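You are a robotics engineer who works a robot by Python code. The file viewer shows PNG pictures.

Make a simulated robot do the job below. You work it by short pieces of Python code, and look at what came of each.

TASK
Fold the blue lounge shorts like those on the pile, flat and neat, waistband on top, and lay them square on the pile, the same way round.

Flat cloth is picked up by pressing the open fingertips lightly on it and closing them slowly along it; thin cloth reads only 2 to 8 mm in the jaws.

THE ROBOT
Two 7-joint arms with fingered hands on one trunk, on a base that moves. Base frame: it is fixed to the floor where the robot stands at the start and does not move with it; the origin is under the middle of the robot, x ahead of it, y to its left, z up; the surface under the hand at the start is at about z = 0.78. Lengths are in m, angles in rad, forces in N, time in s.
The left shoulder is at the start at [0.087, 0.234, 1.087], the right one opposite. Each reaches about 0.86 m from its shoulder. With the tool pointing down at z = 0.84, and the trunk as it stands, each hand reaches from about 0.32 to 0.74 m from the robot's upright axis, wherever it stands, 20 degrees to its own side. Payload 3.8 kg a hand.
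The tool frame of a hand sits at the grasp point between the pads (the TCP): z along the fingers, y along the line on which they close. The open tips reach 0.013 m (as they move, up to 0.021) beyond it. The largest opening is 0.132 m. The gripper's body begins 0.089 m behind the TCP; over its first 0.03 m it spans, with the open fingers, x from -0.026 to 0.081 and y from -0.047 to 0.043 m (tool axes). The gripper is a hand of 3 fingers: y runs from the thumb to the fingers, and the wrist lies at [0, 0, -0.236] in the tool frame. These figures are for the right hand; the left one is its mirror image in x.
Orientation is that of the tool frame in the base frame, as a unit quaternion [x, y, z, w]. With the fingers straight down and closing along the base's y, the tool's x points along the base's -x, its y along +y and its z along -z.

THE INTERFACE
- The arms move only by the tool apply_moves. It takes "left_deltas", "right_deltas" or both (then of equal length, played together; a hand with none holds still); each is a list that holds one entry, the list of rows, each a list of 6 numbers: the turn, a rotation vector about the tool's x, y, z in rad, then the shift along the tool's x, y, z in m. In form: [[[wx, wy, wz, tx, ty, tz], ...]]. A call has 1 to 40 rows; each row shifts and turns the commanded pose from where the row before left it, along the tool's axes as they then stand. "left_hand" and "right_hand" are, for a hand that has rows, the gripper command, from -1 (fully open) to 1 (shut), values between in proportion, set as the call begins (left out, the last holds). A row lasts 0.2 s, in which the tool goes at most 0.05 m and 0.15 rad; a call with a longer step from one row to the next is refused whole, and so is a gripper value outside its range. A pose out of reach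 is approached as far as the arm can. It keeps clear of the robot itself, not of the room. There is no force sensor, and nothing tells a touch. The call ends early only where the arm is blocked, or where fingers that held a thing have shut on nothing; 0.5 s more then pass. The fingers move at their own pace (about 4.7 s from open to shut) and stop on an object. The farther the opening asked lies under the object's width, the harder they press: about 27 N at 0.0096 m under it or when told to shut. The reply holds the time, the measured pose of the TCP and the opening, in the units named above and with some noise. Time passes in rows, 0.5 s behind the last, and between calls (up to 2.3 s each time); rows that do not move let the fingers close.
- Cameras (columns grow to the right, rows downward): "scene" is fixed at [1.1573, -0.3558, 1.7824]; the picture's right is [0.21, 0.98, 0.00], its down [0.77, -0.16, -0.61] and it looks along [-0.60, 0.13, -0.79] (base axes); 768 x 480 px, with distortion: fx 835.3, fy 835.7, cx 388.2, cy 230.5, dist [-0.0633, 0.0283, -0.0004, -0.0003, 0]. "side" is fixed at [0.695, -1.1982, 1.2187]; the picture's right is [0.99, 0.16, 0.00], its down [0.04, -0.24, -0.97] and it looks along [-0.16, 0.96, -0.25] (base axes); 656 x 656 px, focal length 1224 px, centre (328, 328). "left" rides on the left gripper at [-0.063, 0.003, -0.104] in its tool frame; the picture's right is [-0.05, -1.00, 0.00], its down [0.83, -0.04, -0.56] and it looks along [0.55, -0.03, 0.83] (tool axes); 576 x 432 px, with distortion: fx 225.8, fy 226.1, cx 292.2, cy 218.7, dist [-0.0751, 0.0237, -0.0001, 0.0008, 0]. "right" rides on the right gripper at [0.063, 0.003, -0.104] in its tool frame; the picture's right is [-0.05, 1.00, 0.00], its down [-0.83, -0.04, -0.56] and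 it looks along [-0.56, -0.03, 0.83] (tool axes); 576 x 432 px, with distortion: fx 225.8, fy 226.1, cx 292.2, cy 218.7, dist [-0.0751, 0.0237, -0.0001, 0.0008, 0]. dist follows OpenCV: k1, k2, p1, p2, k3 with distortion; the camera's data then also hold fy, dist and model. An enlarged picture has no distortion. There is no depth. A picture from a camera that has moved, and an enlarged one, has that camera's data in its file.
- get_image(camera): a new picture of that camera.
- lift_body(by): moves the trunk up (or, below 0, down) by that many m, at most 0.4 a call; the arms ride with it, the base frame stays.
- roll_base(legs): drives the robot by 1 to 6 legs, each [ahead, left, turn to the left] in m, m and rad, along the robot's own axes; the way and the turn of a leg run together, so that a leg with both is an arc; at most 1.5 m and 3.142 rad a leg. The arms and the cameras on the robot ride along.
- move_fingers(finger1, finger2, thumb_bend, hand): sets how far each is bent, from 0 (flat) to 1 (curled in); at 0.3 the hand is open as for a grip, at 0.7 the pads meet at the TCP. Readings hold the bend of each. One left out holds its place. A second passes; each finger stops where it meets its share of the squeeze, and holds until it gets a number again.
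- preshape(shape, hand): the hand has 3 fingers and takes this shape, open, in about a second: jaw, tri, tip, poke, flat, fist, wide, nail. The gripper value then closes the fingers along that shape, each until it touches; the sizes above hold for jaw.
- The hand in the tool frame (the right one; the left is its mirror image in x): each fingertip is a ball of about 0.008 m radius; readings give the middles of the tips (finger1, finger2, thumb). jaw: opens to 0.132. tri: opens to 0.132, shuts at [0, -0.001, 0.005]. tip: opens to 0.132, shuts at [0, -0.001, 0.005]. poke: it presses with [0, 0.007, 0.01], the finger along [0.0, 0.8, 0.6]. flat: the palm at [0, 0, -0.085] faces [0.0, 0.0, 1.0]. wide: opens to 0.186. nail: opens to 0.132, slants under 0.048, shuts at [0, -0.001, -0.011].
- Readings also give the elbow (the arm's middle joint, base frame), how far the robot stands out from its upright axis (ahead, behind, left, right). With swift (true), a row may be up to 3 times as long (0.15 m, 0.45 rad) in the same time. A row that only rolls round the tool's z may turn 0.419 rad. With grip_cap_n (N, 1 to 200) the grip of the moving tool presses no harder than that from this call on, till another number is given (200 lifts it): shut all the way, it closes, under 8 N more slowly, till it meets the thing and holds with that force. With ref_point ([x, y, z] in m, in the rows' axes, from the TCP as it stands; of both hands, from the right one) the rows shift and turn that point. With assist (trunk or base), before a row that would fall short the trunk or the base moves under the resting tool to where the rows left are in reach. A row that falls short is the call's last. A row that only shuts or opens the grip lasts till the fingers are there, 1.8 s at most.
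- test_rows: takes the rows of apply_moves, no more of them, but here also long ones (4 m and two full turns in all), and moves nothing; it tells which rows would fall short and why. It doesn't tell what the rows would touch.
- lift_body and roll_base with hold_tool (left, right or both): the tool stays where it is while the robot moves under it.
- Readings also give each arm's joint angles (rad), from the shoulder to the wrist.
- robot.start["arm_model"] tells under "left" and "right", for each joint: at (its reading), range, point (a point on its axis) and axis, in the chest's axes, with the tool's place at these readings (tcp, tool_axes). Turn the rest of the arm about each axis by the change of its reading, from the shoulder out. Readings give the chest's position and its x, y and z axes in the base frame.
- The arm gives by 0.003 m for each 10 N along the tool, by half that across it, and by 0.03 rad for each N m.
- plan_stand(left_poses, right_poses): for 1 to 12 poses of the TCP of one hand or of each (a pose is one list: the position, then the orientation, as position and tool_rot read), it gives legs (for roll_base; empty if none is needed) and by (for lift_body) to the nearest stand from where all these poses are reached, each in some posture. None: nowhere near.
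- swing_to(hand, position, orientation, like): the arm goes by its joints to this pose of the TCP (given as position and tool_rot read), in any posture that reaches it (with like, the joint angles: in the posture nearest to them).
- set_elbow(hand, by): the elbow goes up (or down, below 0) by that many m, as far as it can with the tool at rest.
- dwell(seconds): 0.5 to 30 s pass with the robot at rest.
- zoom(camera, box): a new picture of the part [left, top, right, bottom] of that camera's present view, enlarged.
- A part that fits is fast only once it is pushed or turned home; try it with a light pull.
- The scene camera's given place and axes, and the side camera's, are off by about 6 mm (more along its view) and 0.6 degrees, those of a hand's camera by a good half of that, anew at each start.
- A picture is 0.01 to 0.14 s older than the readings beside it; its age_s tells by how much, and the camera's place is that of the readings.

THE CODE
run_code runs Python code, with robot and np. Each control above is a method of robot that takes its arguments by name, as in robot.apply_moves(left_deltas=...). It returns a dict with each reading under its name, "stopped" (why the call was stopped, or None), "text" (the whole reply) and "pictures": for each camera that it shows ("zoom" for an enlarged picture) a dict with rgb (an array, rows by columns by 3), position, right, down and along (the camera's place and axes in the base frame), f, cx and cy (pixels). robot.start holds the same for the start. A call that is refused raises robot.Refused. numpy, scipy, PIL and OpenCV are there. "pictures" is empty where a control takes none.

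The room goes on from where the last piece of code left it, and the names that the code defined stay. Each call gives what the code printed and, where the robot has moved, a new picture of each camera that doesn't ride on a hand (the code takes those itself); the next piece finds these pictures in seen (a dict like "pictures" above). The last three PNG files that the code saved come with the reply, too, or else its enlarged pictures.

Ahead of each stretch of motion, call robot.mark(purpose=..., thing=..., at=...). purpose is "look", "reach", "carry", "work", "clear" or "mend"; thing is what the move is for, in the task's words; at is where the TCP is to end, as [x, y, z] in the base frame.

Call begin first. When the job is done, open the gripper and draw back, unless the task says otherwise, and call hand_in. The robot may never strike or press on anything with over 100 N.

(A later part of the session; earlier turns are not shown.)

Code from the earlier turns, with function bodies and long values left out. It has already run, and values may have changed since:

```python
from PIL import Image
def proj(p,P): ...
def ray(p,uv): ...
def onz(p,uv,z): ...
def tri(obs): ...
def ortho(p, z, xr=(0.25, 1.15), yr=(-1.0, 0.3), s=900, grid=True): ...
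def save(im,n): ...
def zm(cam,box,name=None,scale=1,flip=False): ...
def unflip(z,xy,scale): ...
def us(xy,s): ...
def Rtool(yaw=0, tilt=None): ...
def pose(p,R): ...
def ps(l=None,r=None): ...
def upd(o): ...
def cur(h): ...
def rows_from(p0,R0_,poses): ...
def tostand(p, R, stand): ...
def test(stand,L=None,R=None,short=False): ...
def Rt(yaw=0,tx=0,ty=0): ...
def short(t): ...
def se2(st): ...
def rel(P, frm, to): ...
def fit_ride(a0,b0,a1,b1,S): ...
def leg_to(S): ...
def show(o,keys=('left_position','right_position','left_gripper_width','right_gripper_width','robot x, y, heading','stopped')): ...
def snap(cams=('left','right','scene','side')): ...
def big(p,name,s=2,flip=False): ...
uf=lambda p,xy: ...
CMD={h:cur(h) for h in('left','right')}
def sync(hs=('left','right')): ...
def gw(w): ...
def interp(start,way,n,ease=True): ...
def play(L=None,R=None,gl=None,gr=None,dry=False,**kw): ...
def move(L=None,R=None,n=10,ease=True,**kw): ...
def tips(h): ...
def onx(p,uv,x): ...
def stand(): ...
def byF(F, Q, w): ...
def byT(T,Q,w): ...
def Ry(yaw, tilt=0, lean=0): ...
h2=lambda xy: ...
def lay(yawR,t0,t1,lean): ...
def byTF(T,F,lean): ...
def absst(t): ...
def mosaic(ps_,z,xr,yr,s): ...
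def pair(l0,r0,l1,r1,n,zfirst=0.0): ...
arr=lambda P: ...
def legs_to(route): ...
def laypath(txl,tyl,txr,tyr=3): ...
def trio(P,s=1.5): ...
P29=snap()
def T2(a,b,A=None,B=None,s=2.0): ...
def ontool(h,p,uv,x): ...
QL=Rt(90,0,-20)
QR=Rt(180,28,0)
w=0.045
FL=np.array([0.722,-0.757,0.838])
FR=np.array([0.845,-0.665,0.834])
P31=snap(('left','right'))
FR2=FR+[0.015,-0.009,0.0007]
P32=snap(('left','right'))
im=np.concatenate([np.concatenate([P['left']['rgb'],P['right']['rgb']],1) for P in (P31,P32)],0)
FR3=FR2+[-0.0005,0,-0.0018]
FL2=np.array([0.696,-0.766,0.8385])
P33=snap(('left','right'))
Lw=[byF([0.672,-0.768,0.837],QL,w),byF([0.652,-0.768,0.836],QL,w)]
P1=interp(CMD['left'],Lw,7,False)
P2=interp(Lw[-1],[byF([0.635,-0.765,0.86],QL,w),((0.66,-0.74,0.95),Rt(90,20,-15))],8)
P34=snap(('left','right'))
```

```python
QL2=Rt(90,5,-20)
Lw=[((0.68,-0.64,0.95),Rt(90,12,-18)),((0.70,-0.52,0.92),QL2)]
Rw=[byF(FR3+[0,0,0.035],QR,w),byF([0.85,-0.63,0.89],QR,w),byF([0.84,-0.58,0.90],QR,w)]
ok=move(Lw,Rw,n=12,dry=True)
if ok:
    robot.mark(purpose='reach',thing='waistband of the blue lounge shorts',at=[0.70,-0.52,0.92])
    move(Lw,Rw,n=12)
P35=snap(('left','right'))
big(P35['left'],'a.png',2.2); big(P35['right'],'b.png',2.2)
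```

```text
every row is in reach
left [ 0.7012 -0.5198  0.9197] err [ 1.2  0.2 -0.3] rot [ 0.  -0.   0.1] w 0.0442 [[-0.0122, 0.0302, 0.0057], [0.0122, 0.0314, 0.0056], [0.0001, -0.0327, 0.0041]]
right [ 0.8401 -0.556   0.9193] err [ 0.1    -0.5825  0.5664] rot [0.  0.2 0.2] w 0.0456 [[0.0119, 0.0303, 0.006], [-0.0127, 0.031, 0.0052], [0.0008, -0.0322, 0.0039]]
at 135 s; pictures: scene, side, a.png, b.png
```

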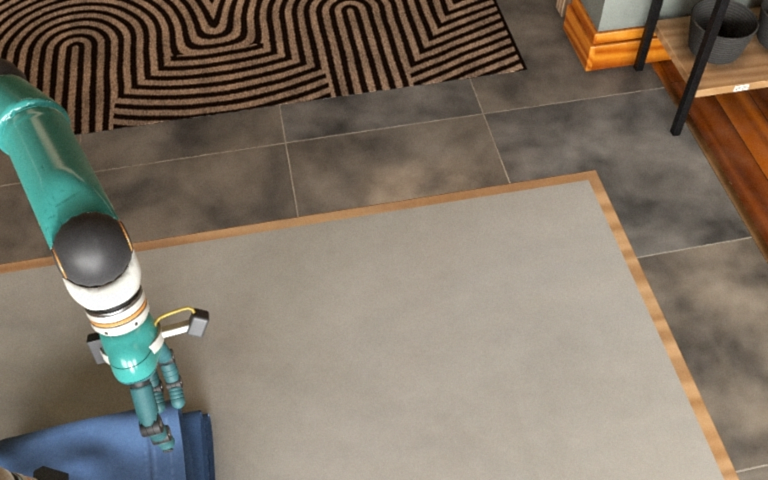

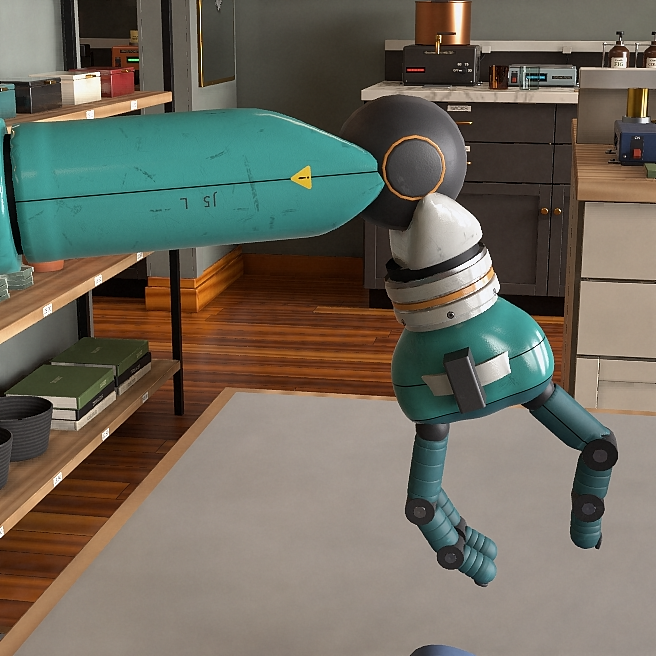

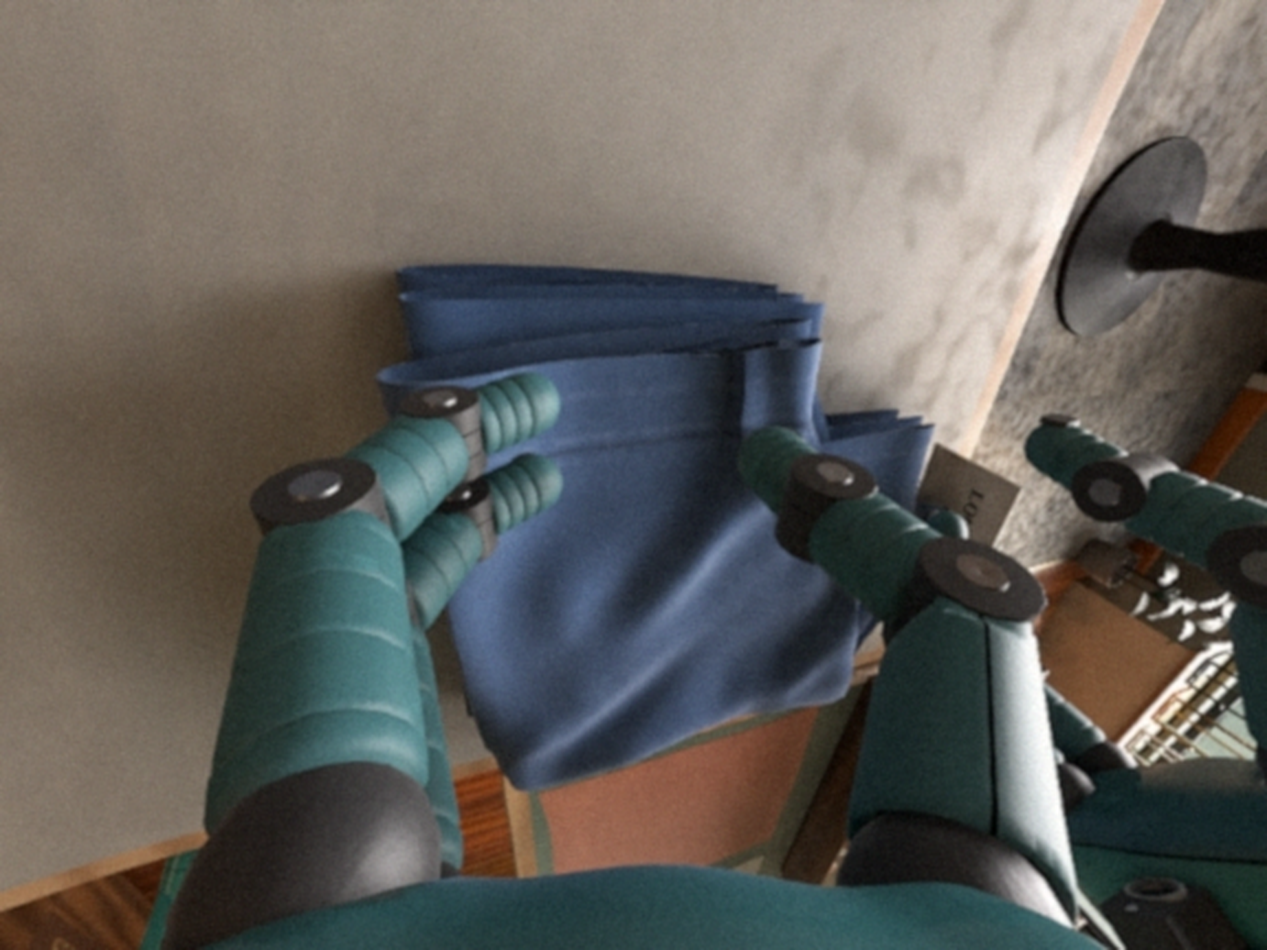

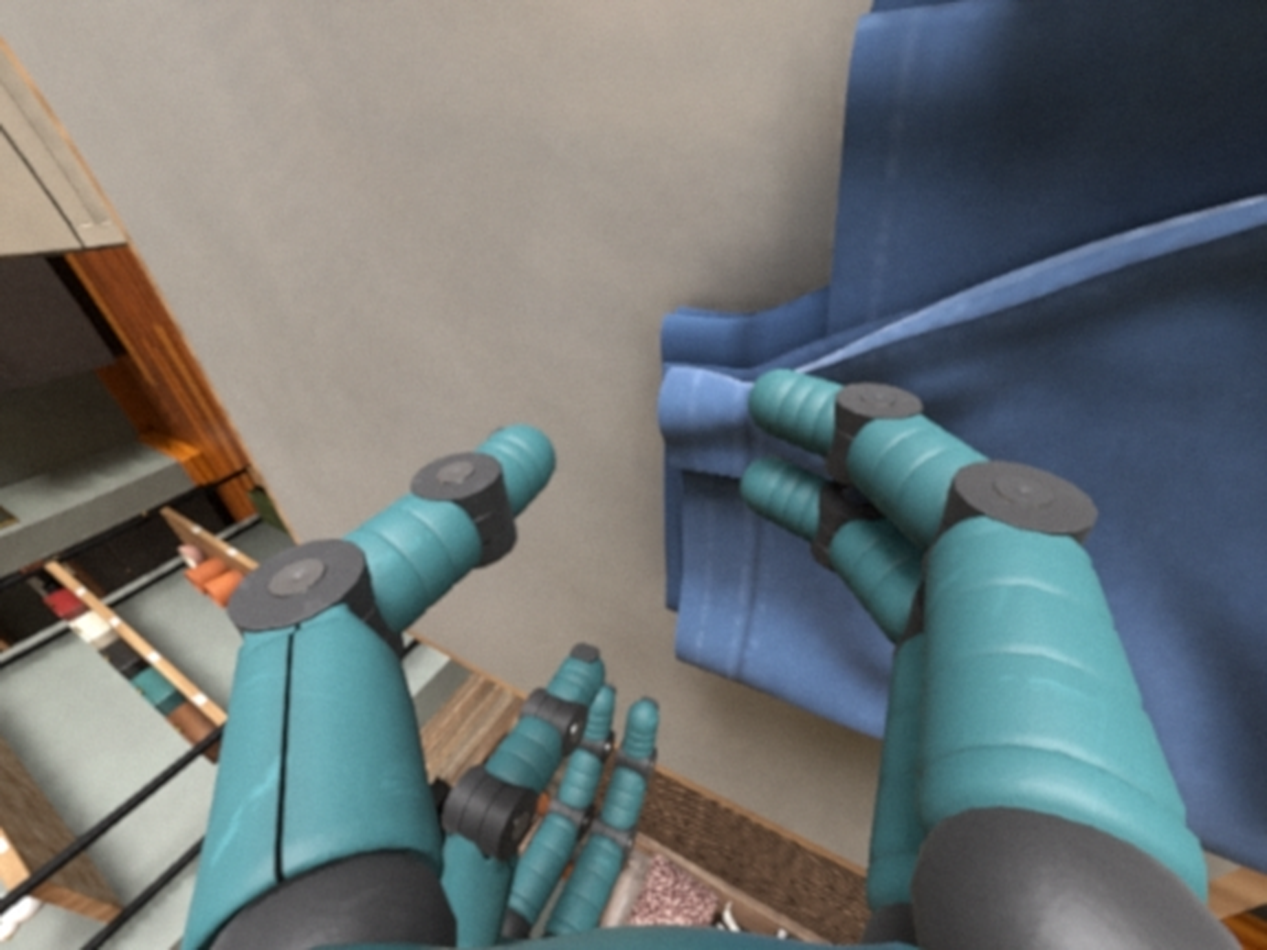

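```python
ZA=zm('left',(310,115,400,205),'a.png',2.0)
ZB=zm('left',(160,110,270,200),'b.png',2.0)
ZC=zm('right',(285,130,405,240),'c.png',2.0)
```

```text
at 135 s; pictures: a.png, b.png, c.png
```

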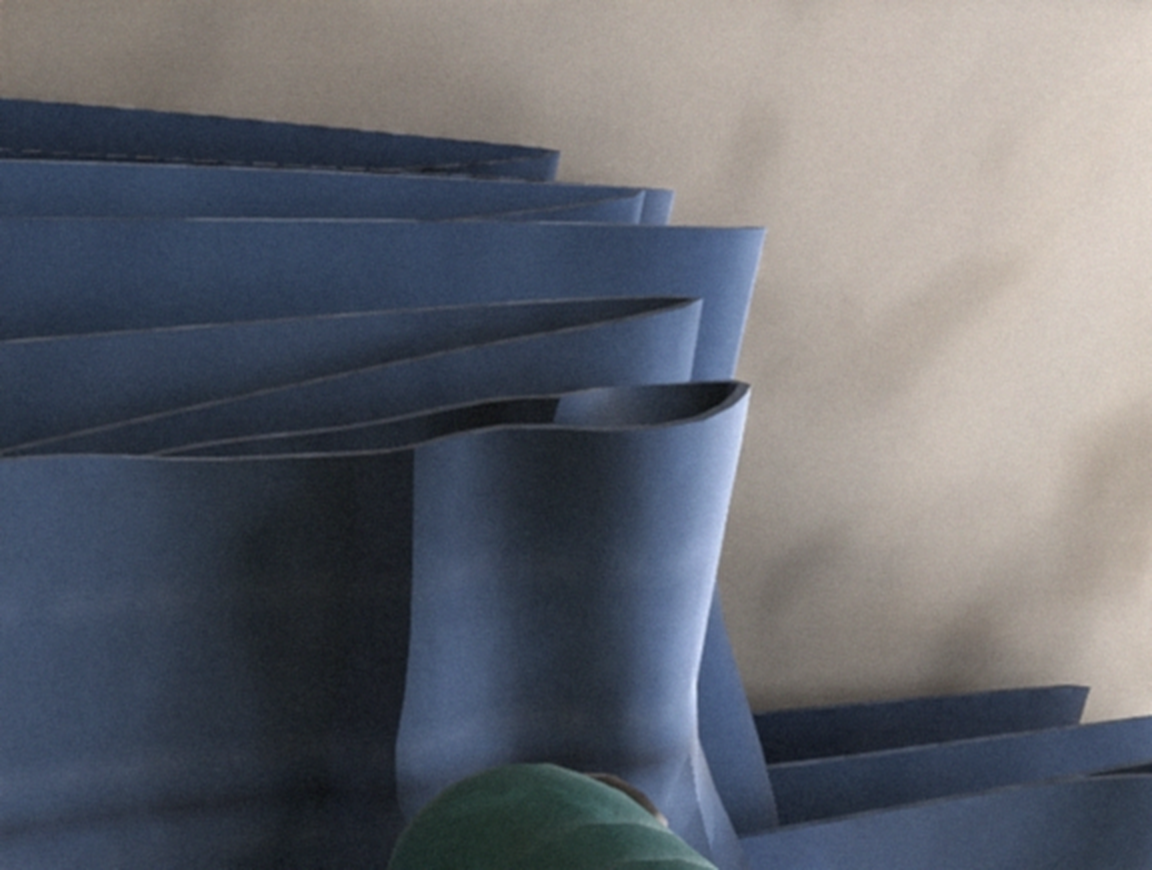

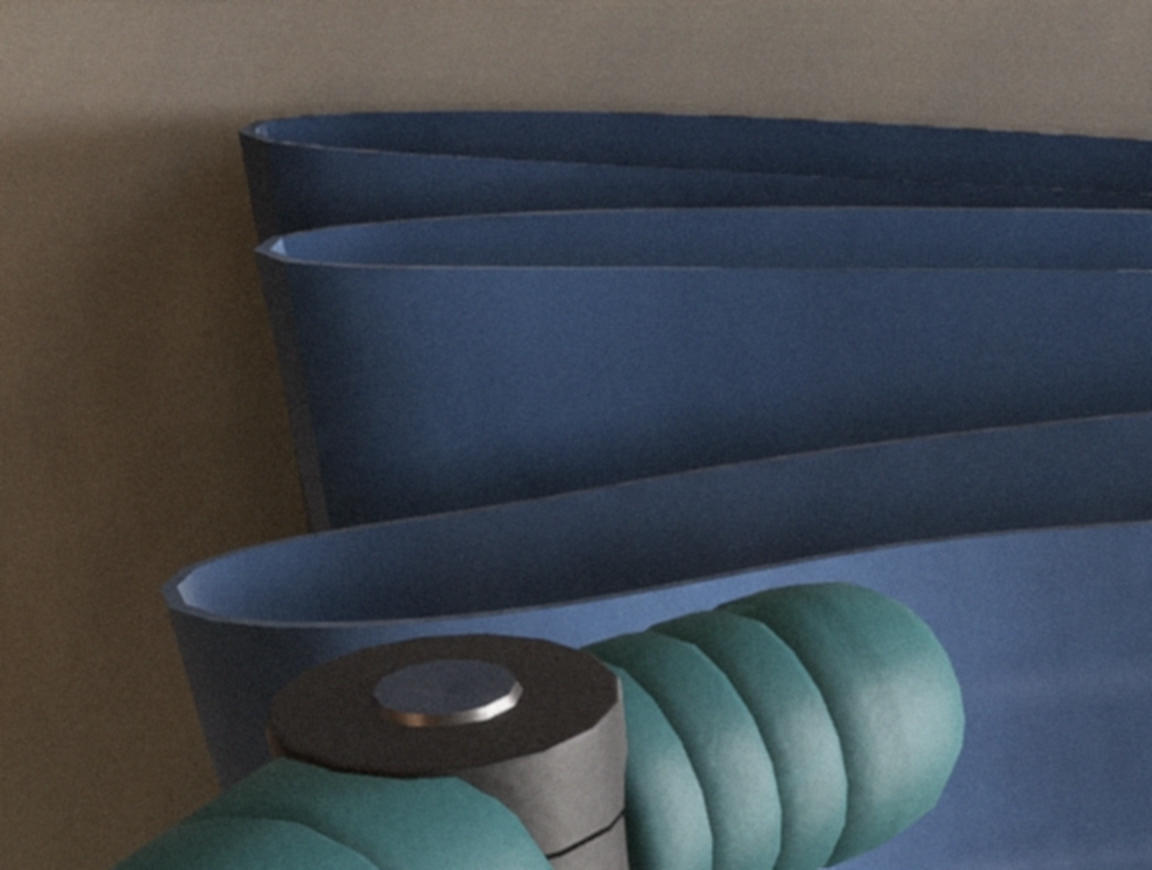

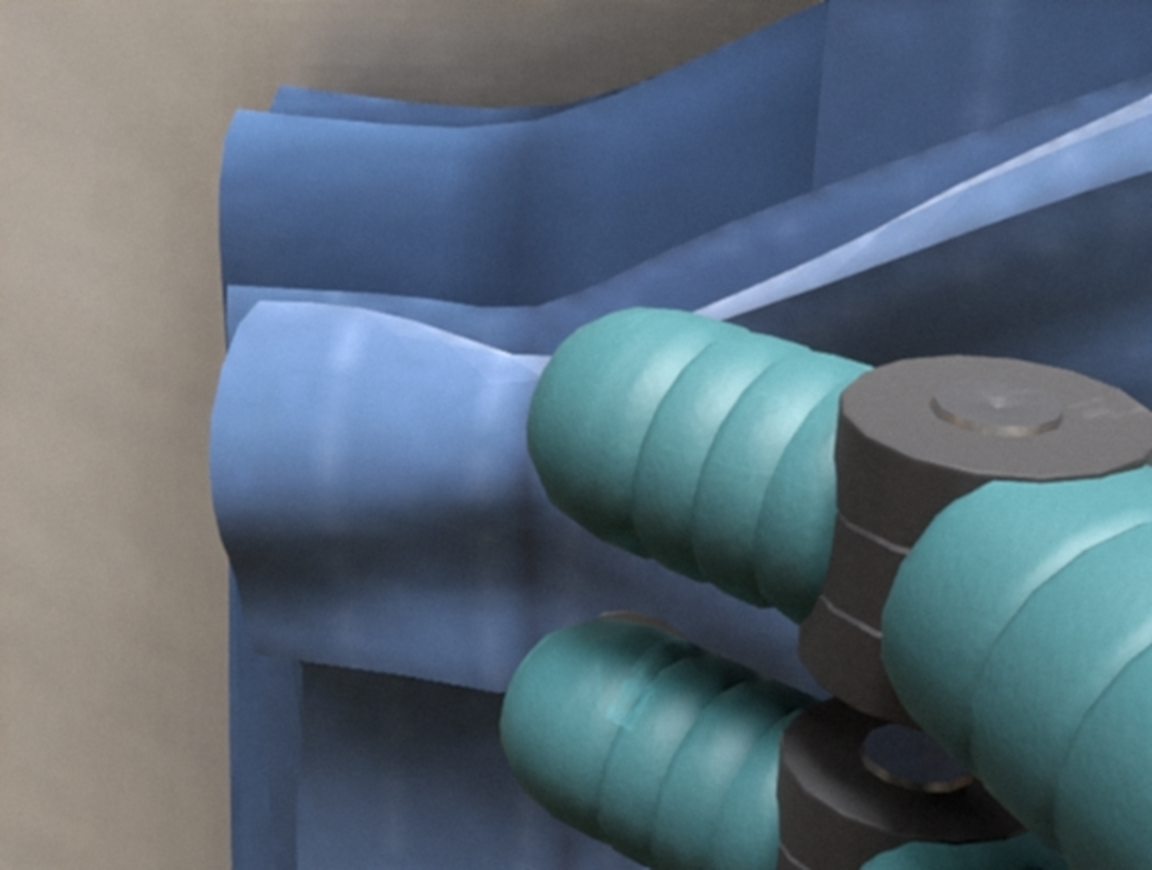

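```python
for n,a,b in [('U corner',(748,385),(258,302)),('Lw corner',(700,298),(228,286)),('pile top corner',(765,227),(236,110)),('pile top lower corner',(672,190),(280,87)),('kink',(415,448),(250,655)),('bulge top',(660,427),(211,450))]:
    print(n,T2(a,b,ZA,ZC))
# near roll: left zoom ZB against earlier scene zoom / right picture
Rr=P35['right']
print('our near roll',tri([(ZB,(165/2,592/2)),(Rr,(678/2.2,656/2.2))]))
print('our near roll (scene)',tri([(ZB,(165/2,592/2)),(P34 and P29['scene'],(178,398))]))
print('pile top roll',tri([(ZB,(256/2,250/2)),(P29['scene'],(200.5,409))]))
print('pile low roll',tri([(ZB,(240/2,133/2)),(P29['scene'],(209,412))]))
def ony(p,uv,y):
    d=ray(p,uv); return (p['position']+d*(y-p['position'][1])/d[1]).round(4)
for n,uv in [('our top',(330,625)),('our bottom',(330,537)),('our bottom 2',(600,485)),('our top2',(1000,533)),('our bottom3',(1000,428))]: print(n,ony(ZB,(uv[0]/2,uv[1]/2),-0.52))
for n,uv in [('pile top',(450,266)),('pile bottom',(450,216)),('pile top2',(1000,268)),('pile bottom2',(1000,208))]: print(n,ony(ZB,(uv[0]/2,uv[1]/2),-0.505))
```

```text
U corner (array([ 0.8267, -0.5184,  0.8269]), np.float64(1.7))
Lw corner (array([ 0.8247, -0.5104,  0.8186]), np.float64(1.5))
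pile top corner (array([ 0.8428, -0.5054,  0.8052]), np.float64(1.7))
pile top lower corner (array([ 0.8413, -0.5037,  0.7885]), np.float64(1.9))
kink (array([ 0.7806, -0.5204,  0.8344]), np.float64(1.0))
bulge top (array([ 0.8099, -0.5181,  0.8362]), np.float64(0.5))
our near roll (array([ 0.6329, -0.5209,  0.8282]), [7.399975321855096e-05, 7.399975321851225e-05])
our near roll (scene) (array([ 0.6318, -0.5216,  0.8143]), [0.0031305769277249875, 0.003130576927725012])
pile top roll (array([ 0.6416, -0.4972,  0.7901]), [0.0022934496882427496, 0.0022934496882427817])
pile low roll (array([ 0.6407, -0.4886,  0.7753]), [0.0022304362196665225, 0.002230436219666626])
our top [ 0.6462 -0.52    0.8432]
our bottom [ 0.6453 -0.52    0.8168]
our bottom 2 [ 0.6693 -0.52    0.803 ]
our top2 [ 0.7036 -0.52    0.8285]
our bottom3 [ 0.7131 -0.52    0.7864]
pile top [ 0.6581 -0.505   0.7658]
pile bottom [ 0.6584 -0.505   0.7276]
pile top2 [ 0.7165 -0.505   0.7738]
pile bottom2 [ 0.7276 -0.505   0.7253]
at 135 s; pictures: none, as the robot has not moved
```

```python
QL=Rt(90,0,-20)
FL=np.array([0.650,-0.547,0.829]); FR=np.array([0.797,-0.537,0.8215])
Lw=[byF(FL+[0,0,0.035],QL,w),byF(FL,QL,w)]
Rw=[byF(FR+[0,0,0.035],QR,w),byF(FR,QR,w)]
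if move(Lw,Rw,n=9,dry=True):
    robot.mark(purpose='work',thing='press the waistband flat and square',at=list(Lw[-1][0]))
    move(Lw,Rw,n=9)
    print(tips('left'),tips('right'))
P36=snap(('left','right'))
big(P36['left'],'a.png',2.0); big(P36['right'],'b.png',2.0)
zm('scene',(60,330,300,480),'c.png',1.3)
```

```text
every row is in reach
left [ 0.6769 -0.5467  0.8473] err [-0.0505  0.3     3.1699] rot [ 0.2  0.3 -0.1] w 0.0439 [[-0.012, 0.0299, 0.0052], [0.0116, 0.0284, 0.0051], [0.0001, -0.0327, 0.0041]]
right [ 0.7963 -0.5127  0.845 ] err [-0.7    -0.2825  4.7664] rot [0.1 0.2 0.2] w 0.0439 [[0.0117, 0.0278, 0.0044], [-0.0119, 0.028, 0.0044], [0.0008, -0.0322, 0.0039]]
[[ 0.6505 -0.5346  0.8324]
 [ 0.6519 -0.5582  0.8329]
 [ 0.7091 -0.5469  0.8545]] [[ 0.808  -0.5351  0.828 ]
 [ 0.7844 -0.5354  0.828 ]
 [ 0.7971 -0.4825  0.8567]]
at 138 s; pictures: scene, side, a.png, b.png, c.png
```

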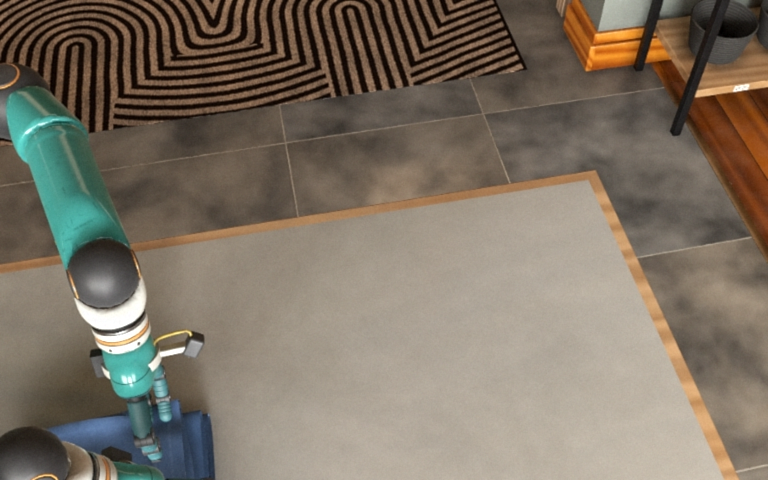

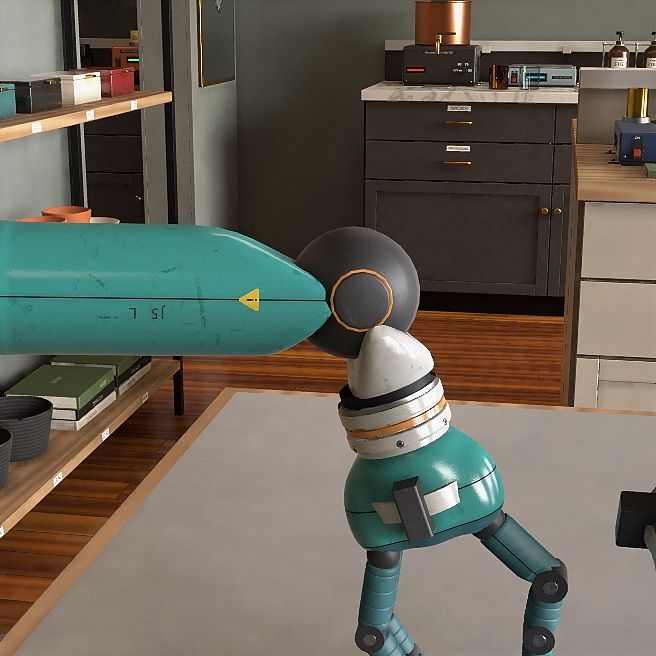

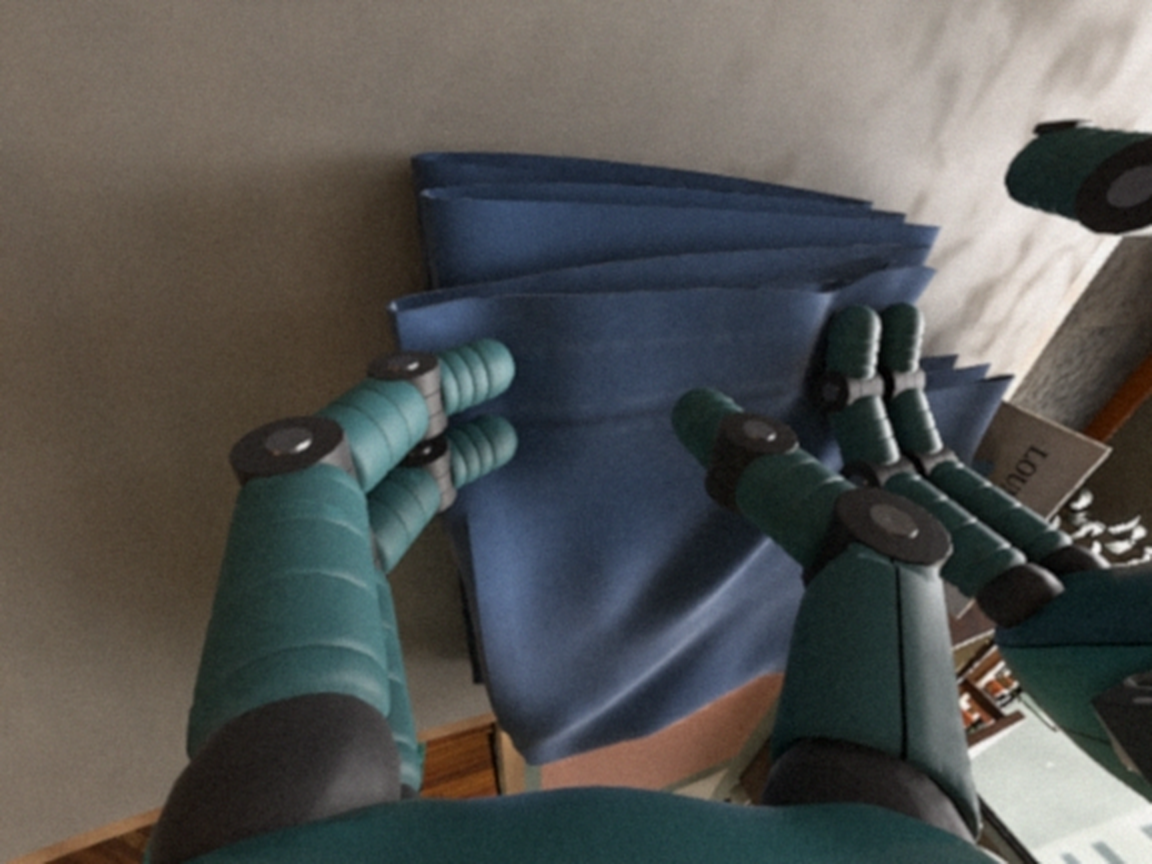

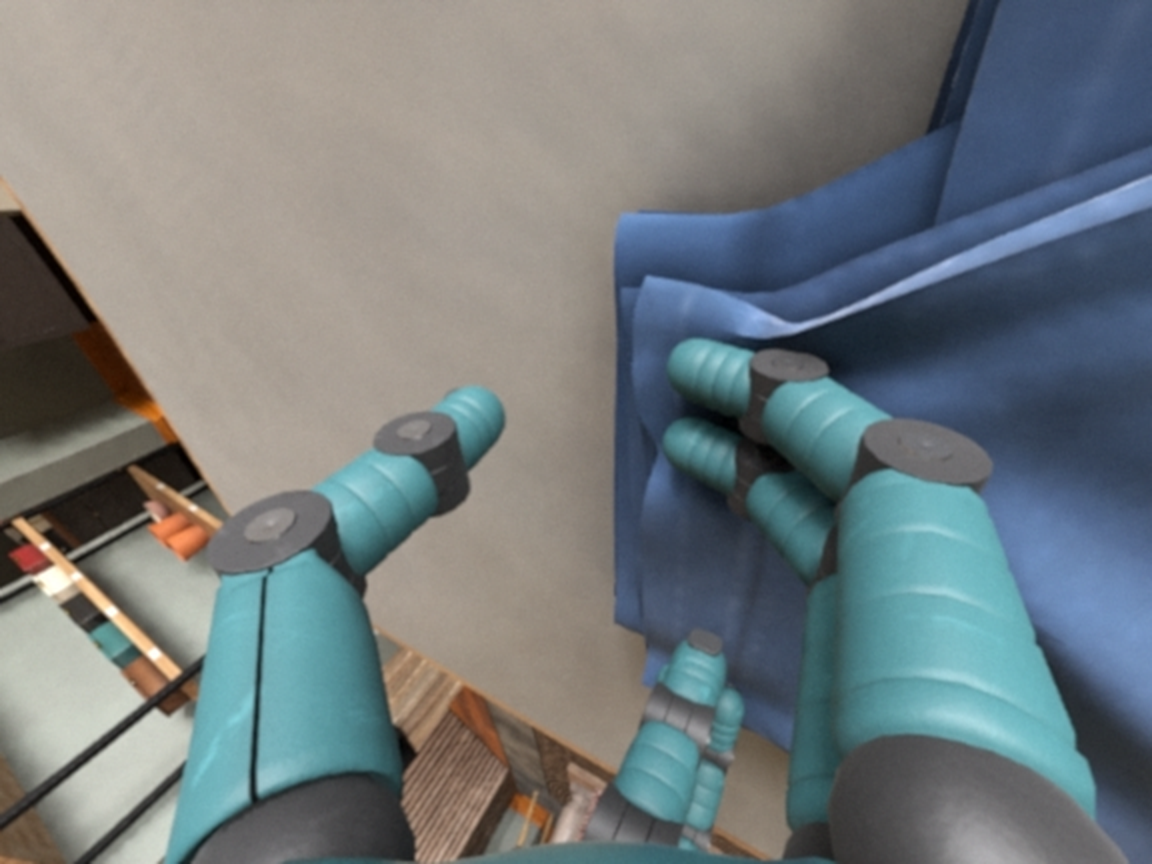

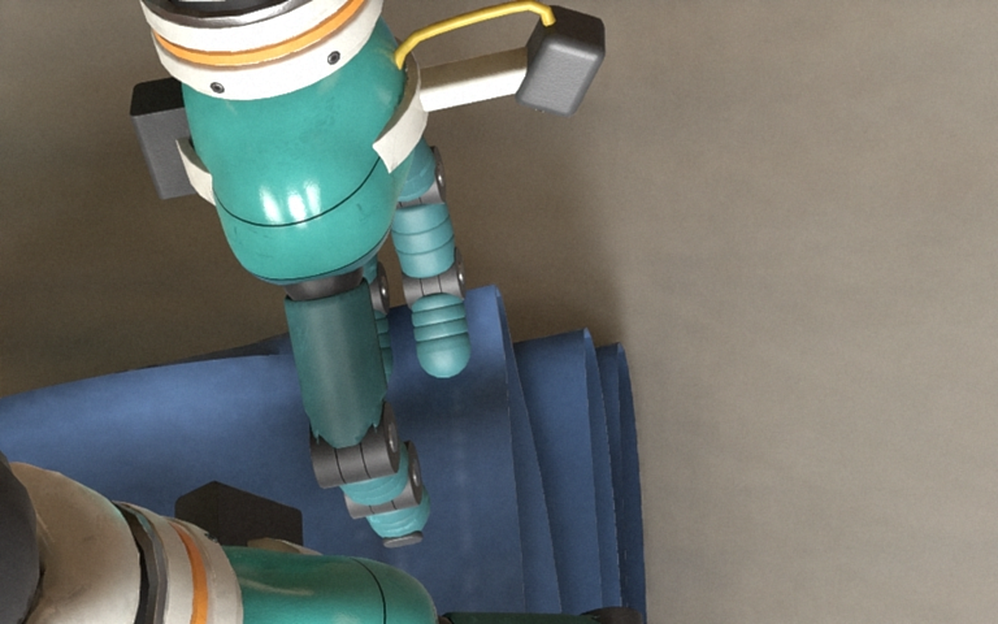

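```python
d=np.array([0.010,0.010,0])
FL1=FL+[0,0,0.0022]; FR1=FR+[0,0,0.0045]
PL=[byF(FL1,QL,w)]+interp(byF(FL1,QL,w),[byF(FL1+d+[0.001,0,0],QL,w)],4,False)
PR=[byF(FR1,QR,w)]+interp(byF(FR1,QR,w),[byF(FR1+d+[0.001,0,0],QR,w)],4,False)
play(PL,PR)
Lw=[byF(FL1+d+[0,0,0.03],QL,w),((0.66,-0.62,0.95),Rt(90,20,-10)),((0.65,-0.70,1.0),Rt(90,32,0))]
Rw=[byF(FR1+d+[0,0,0.03],QR,w),((0.87,-0.62,0.94),QR),((0.92,-0.74,0.98),Rt(180,30,0))]
if move(Lw,Rw,n=13,dry=True):
    robot.mark(purpose='clear',thing='blue lounge shorts',at=[0.65,-0.70,1.0])
    move(Lw,Rw,n=13)
P37=snap()
big(P37['left'],'a.png',2.2); big(P37['right'],'b.png',2.2)
zm('scene',(0,300,288,480),'c.png',1.3)
```

```text
left [ 0.6881 -0.5381  0.8491] err [ 0.1495 -1.1     2.7699] rot [-0.2  0.5 -0. ] w 0.0452 [[-0.012, 0.0307, 0.005], [0.0114, 0.0323, 0.0057], [0.0001, -0.0327, 0.0041]]
right [ 0.806  -0.5033  0.8482] err [-2.     -0.8825  3.4664] rot [-0.1  0.4 -0. ] w 0.0479 [[0.0121, 0.0325, 0.0049], [-0.012, 0.0341, 0.0047], [0.0008, -0.0322, 0.0039]]
every row is in reach
left [ 0.6504 -0.6997  1.0003] err [0.4 0.3 0.3] rot [ 0. -0. -0.] w 0.0439 [[-0.0122, 0.0295, 0.005], [0.0122, 0.0298, 0.0052], [0.0001, -0.0327, 0.0041]]
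right [ 0.9198 -0.7403  0.9794] err [-0.2 -0.3 -0.6] rot [-0.3 -0.1 -0. ] w 0.0456 [[0.0121, 0.03, 0.0051], [-0.0123, 0.0301, 0.0047], [0.0008, -0.0322, 0.0039]]
at 142 s; pictures: scene, side, a.png, b.png, c.png
```

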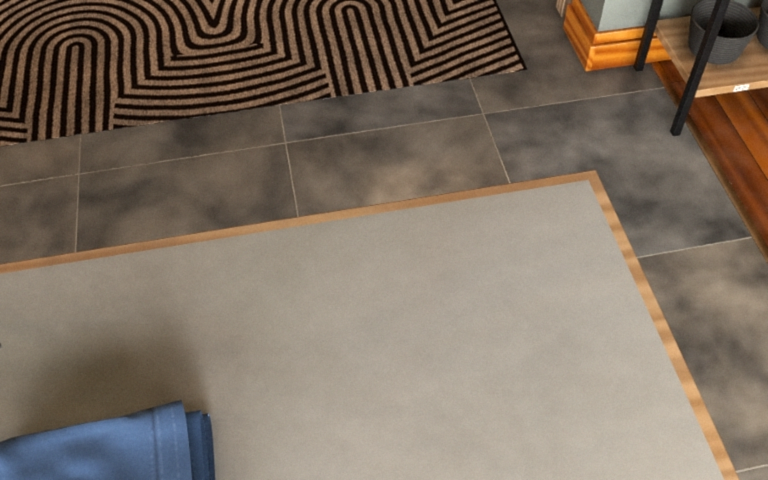

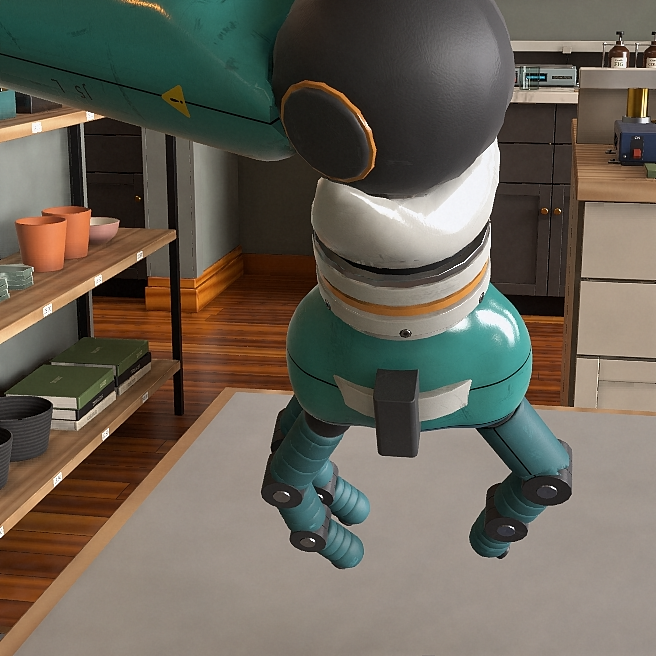

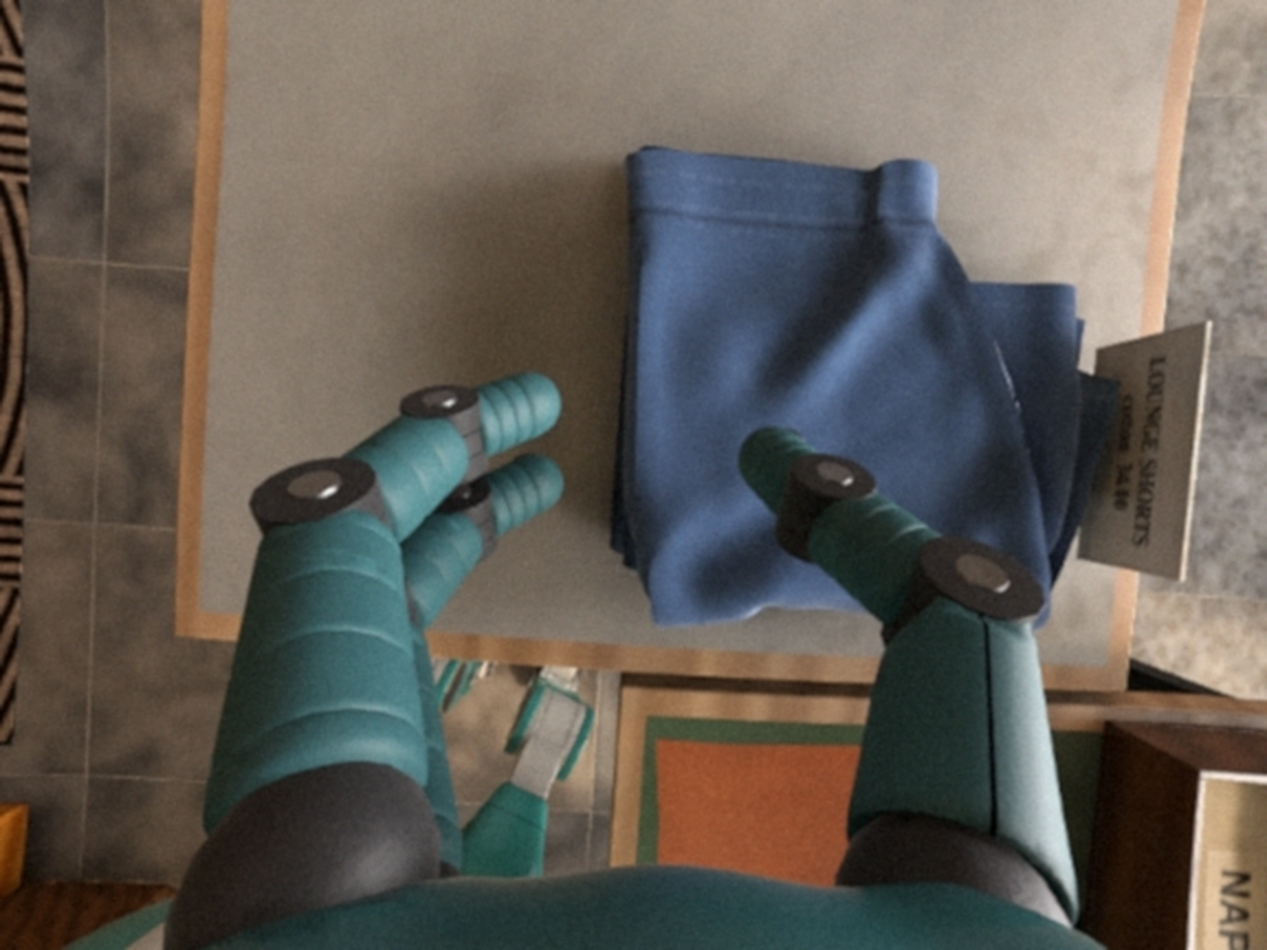

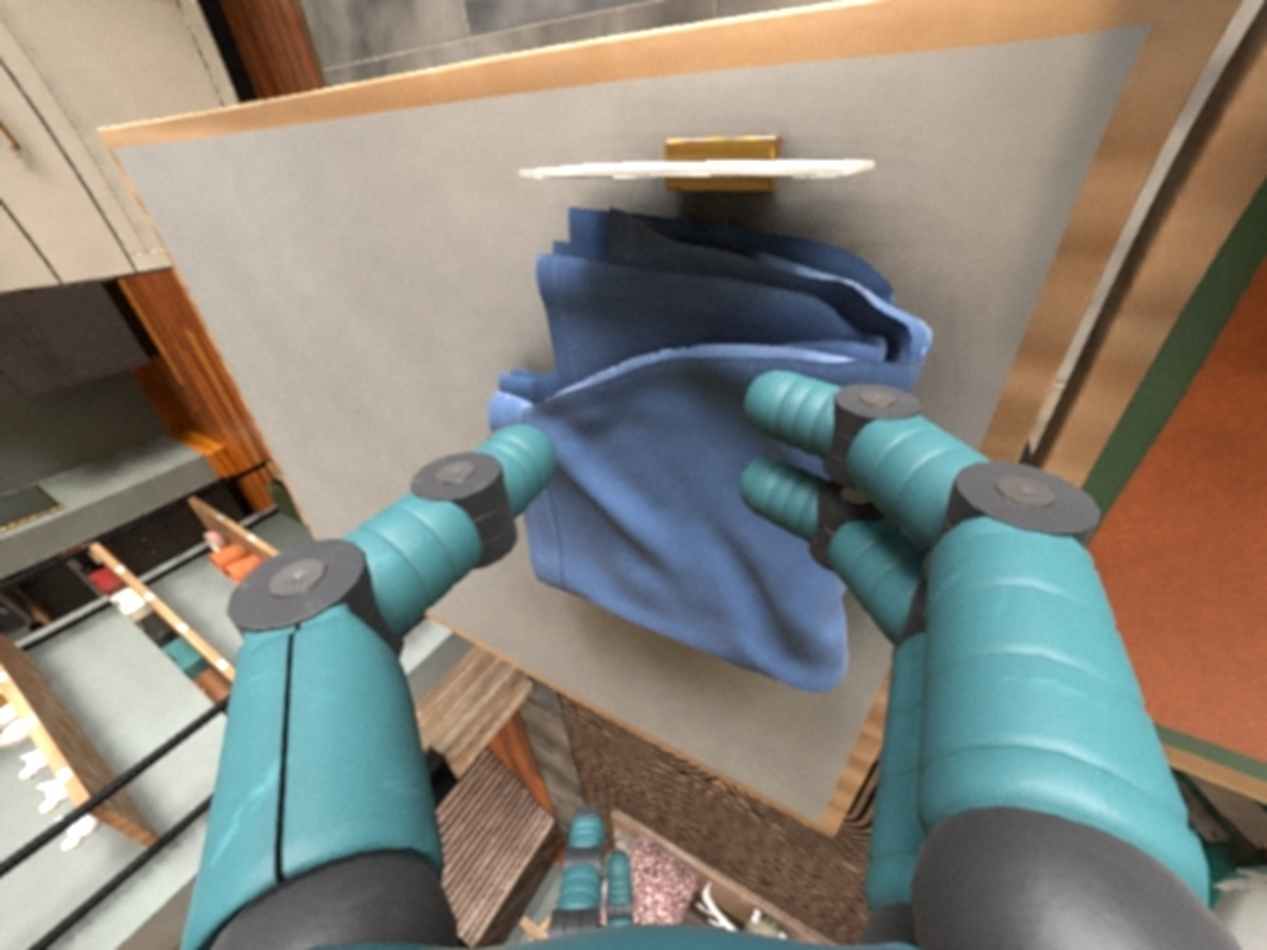

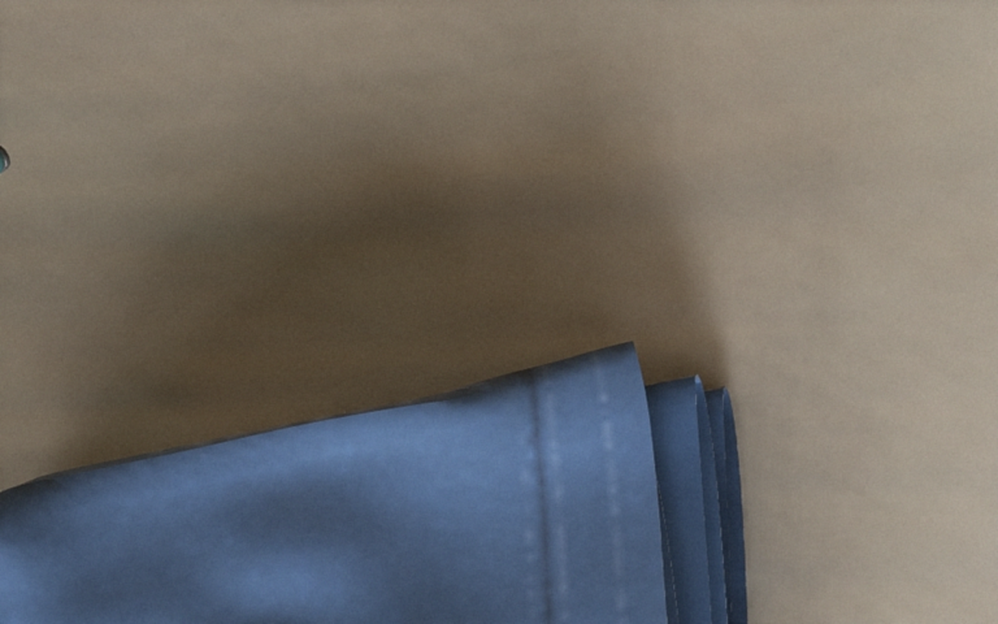

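```python
ZL=zm('left',(265,50,525,300),'a.png',2.0)
ZR=zm('right',(205,80,445,325),'b.png',2.0)
im=ortho(ZL,0.825,(0.58,1.02),(-0.86,-0.44),2000); im2=ortho(ZR,0.825,(0.58,1.02),(-0.86,-0.44),2000); save(np.concatenate([im,im2],1),'c.png')
```

```text
at 142 s; pictures: a.png, b.png, c.png
```

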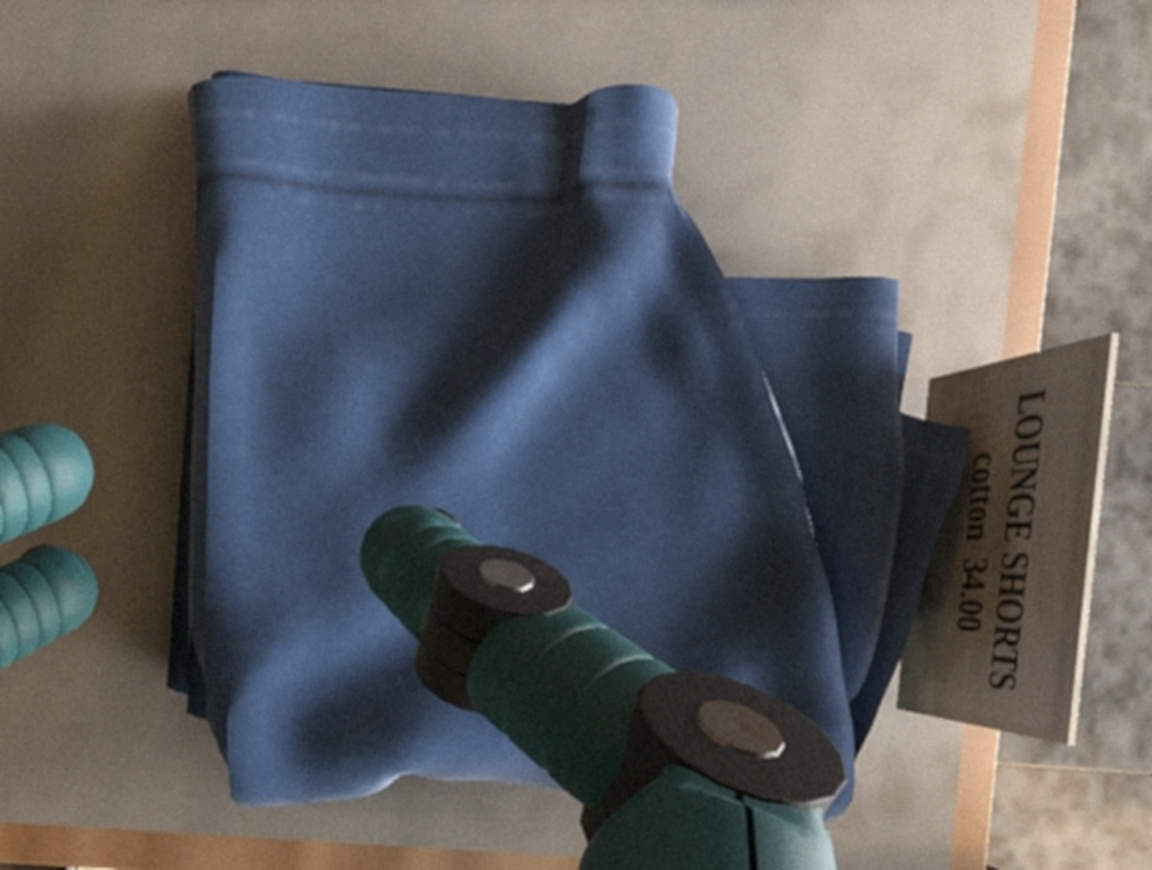

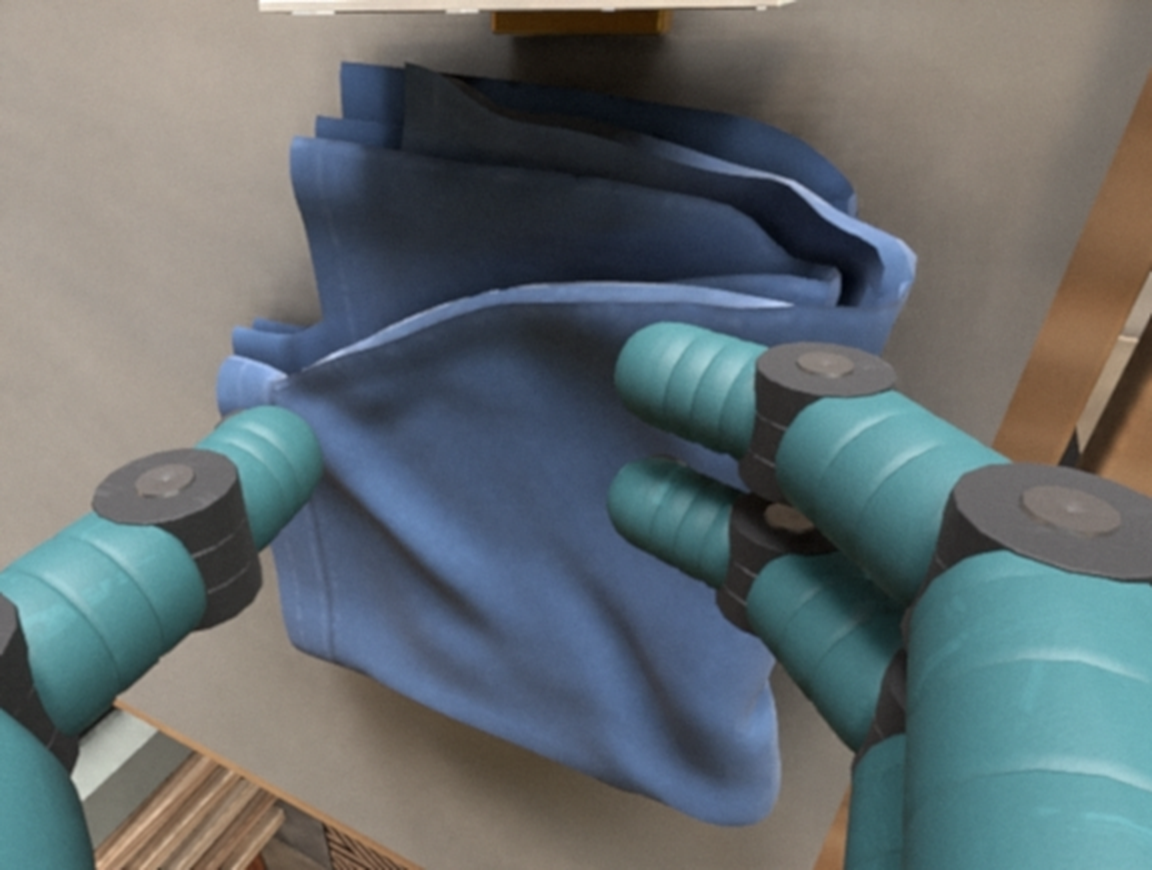

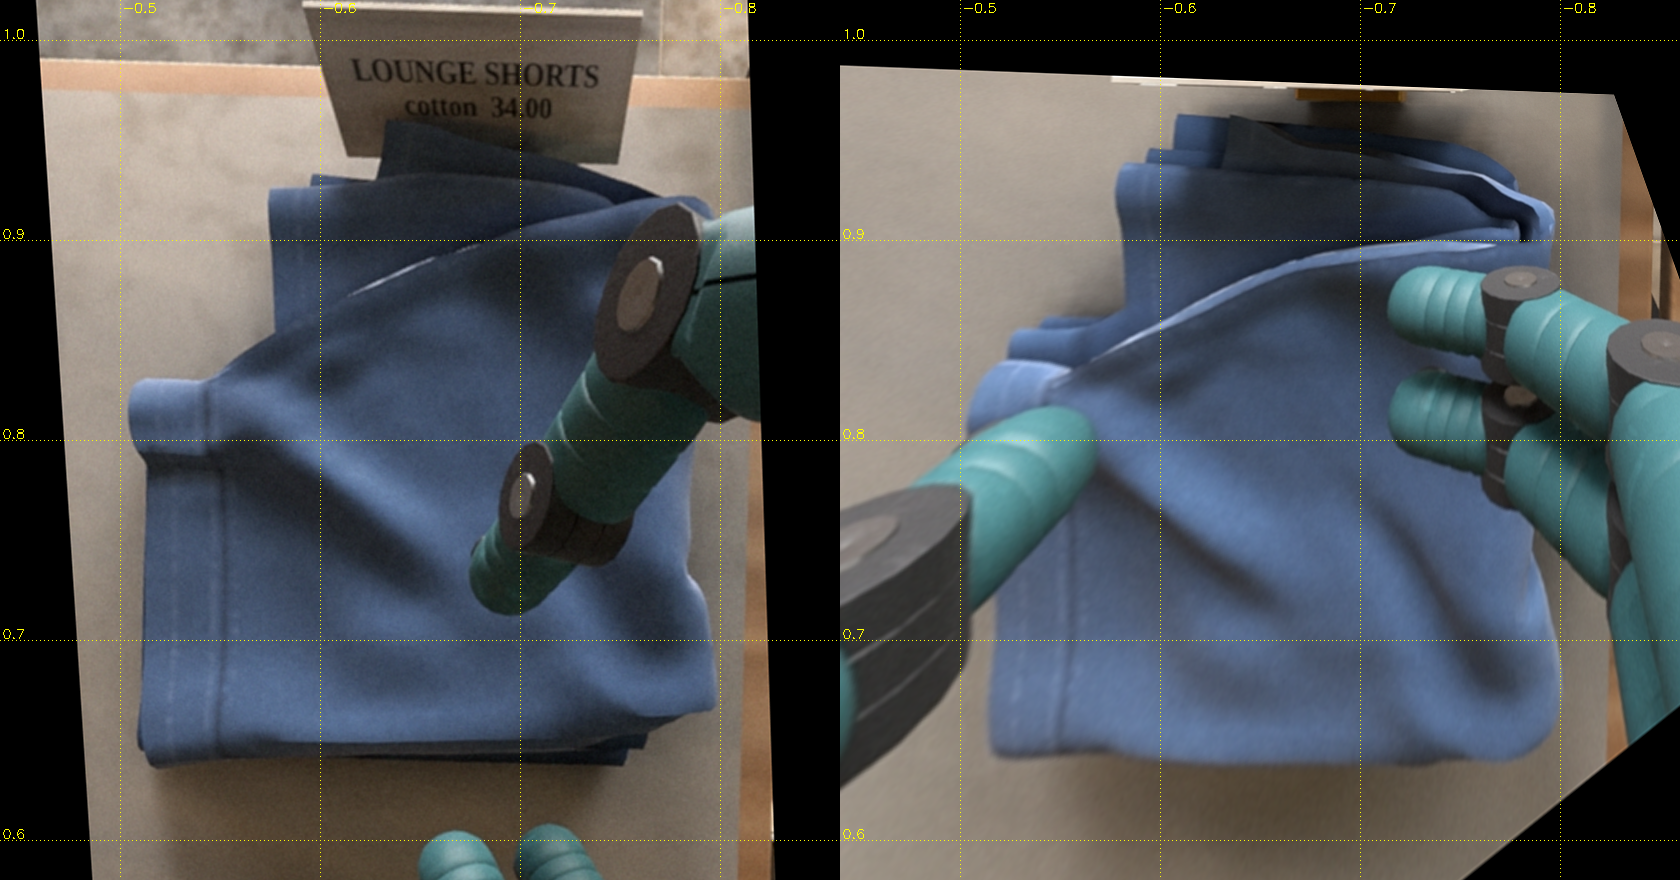

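```python
ZA=zm('right',(228,55,348,145),'a.png',2.0)
ZB=zm('left',(455,115,565,245),'b.png',2.0)
ZC=zm('right',(320,85,440,175),'c.png',2.0)
```

```text
at 142 s; pictures: a.png, b.png, c.png
```

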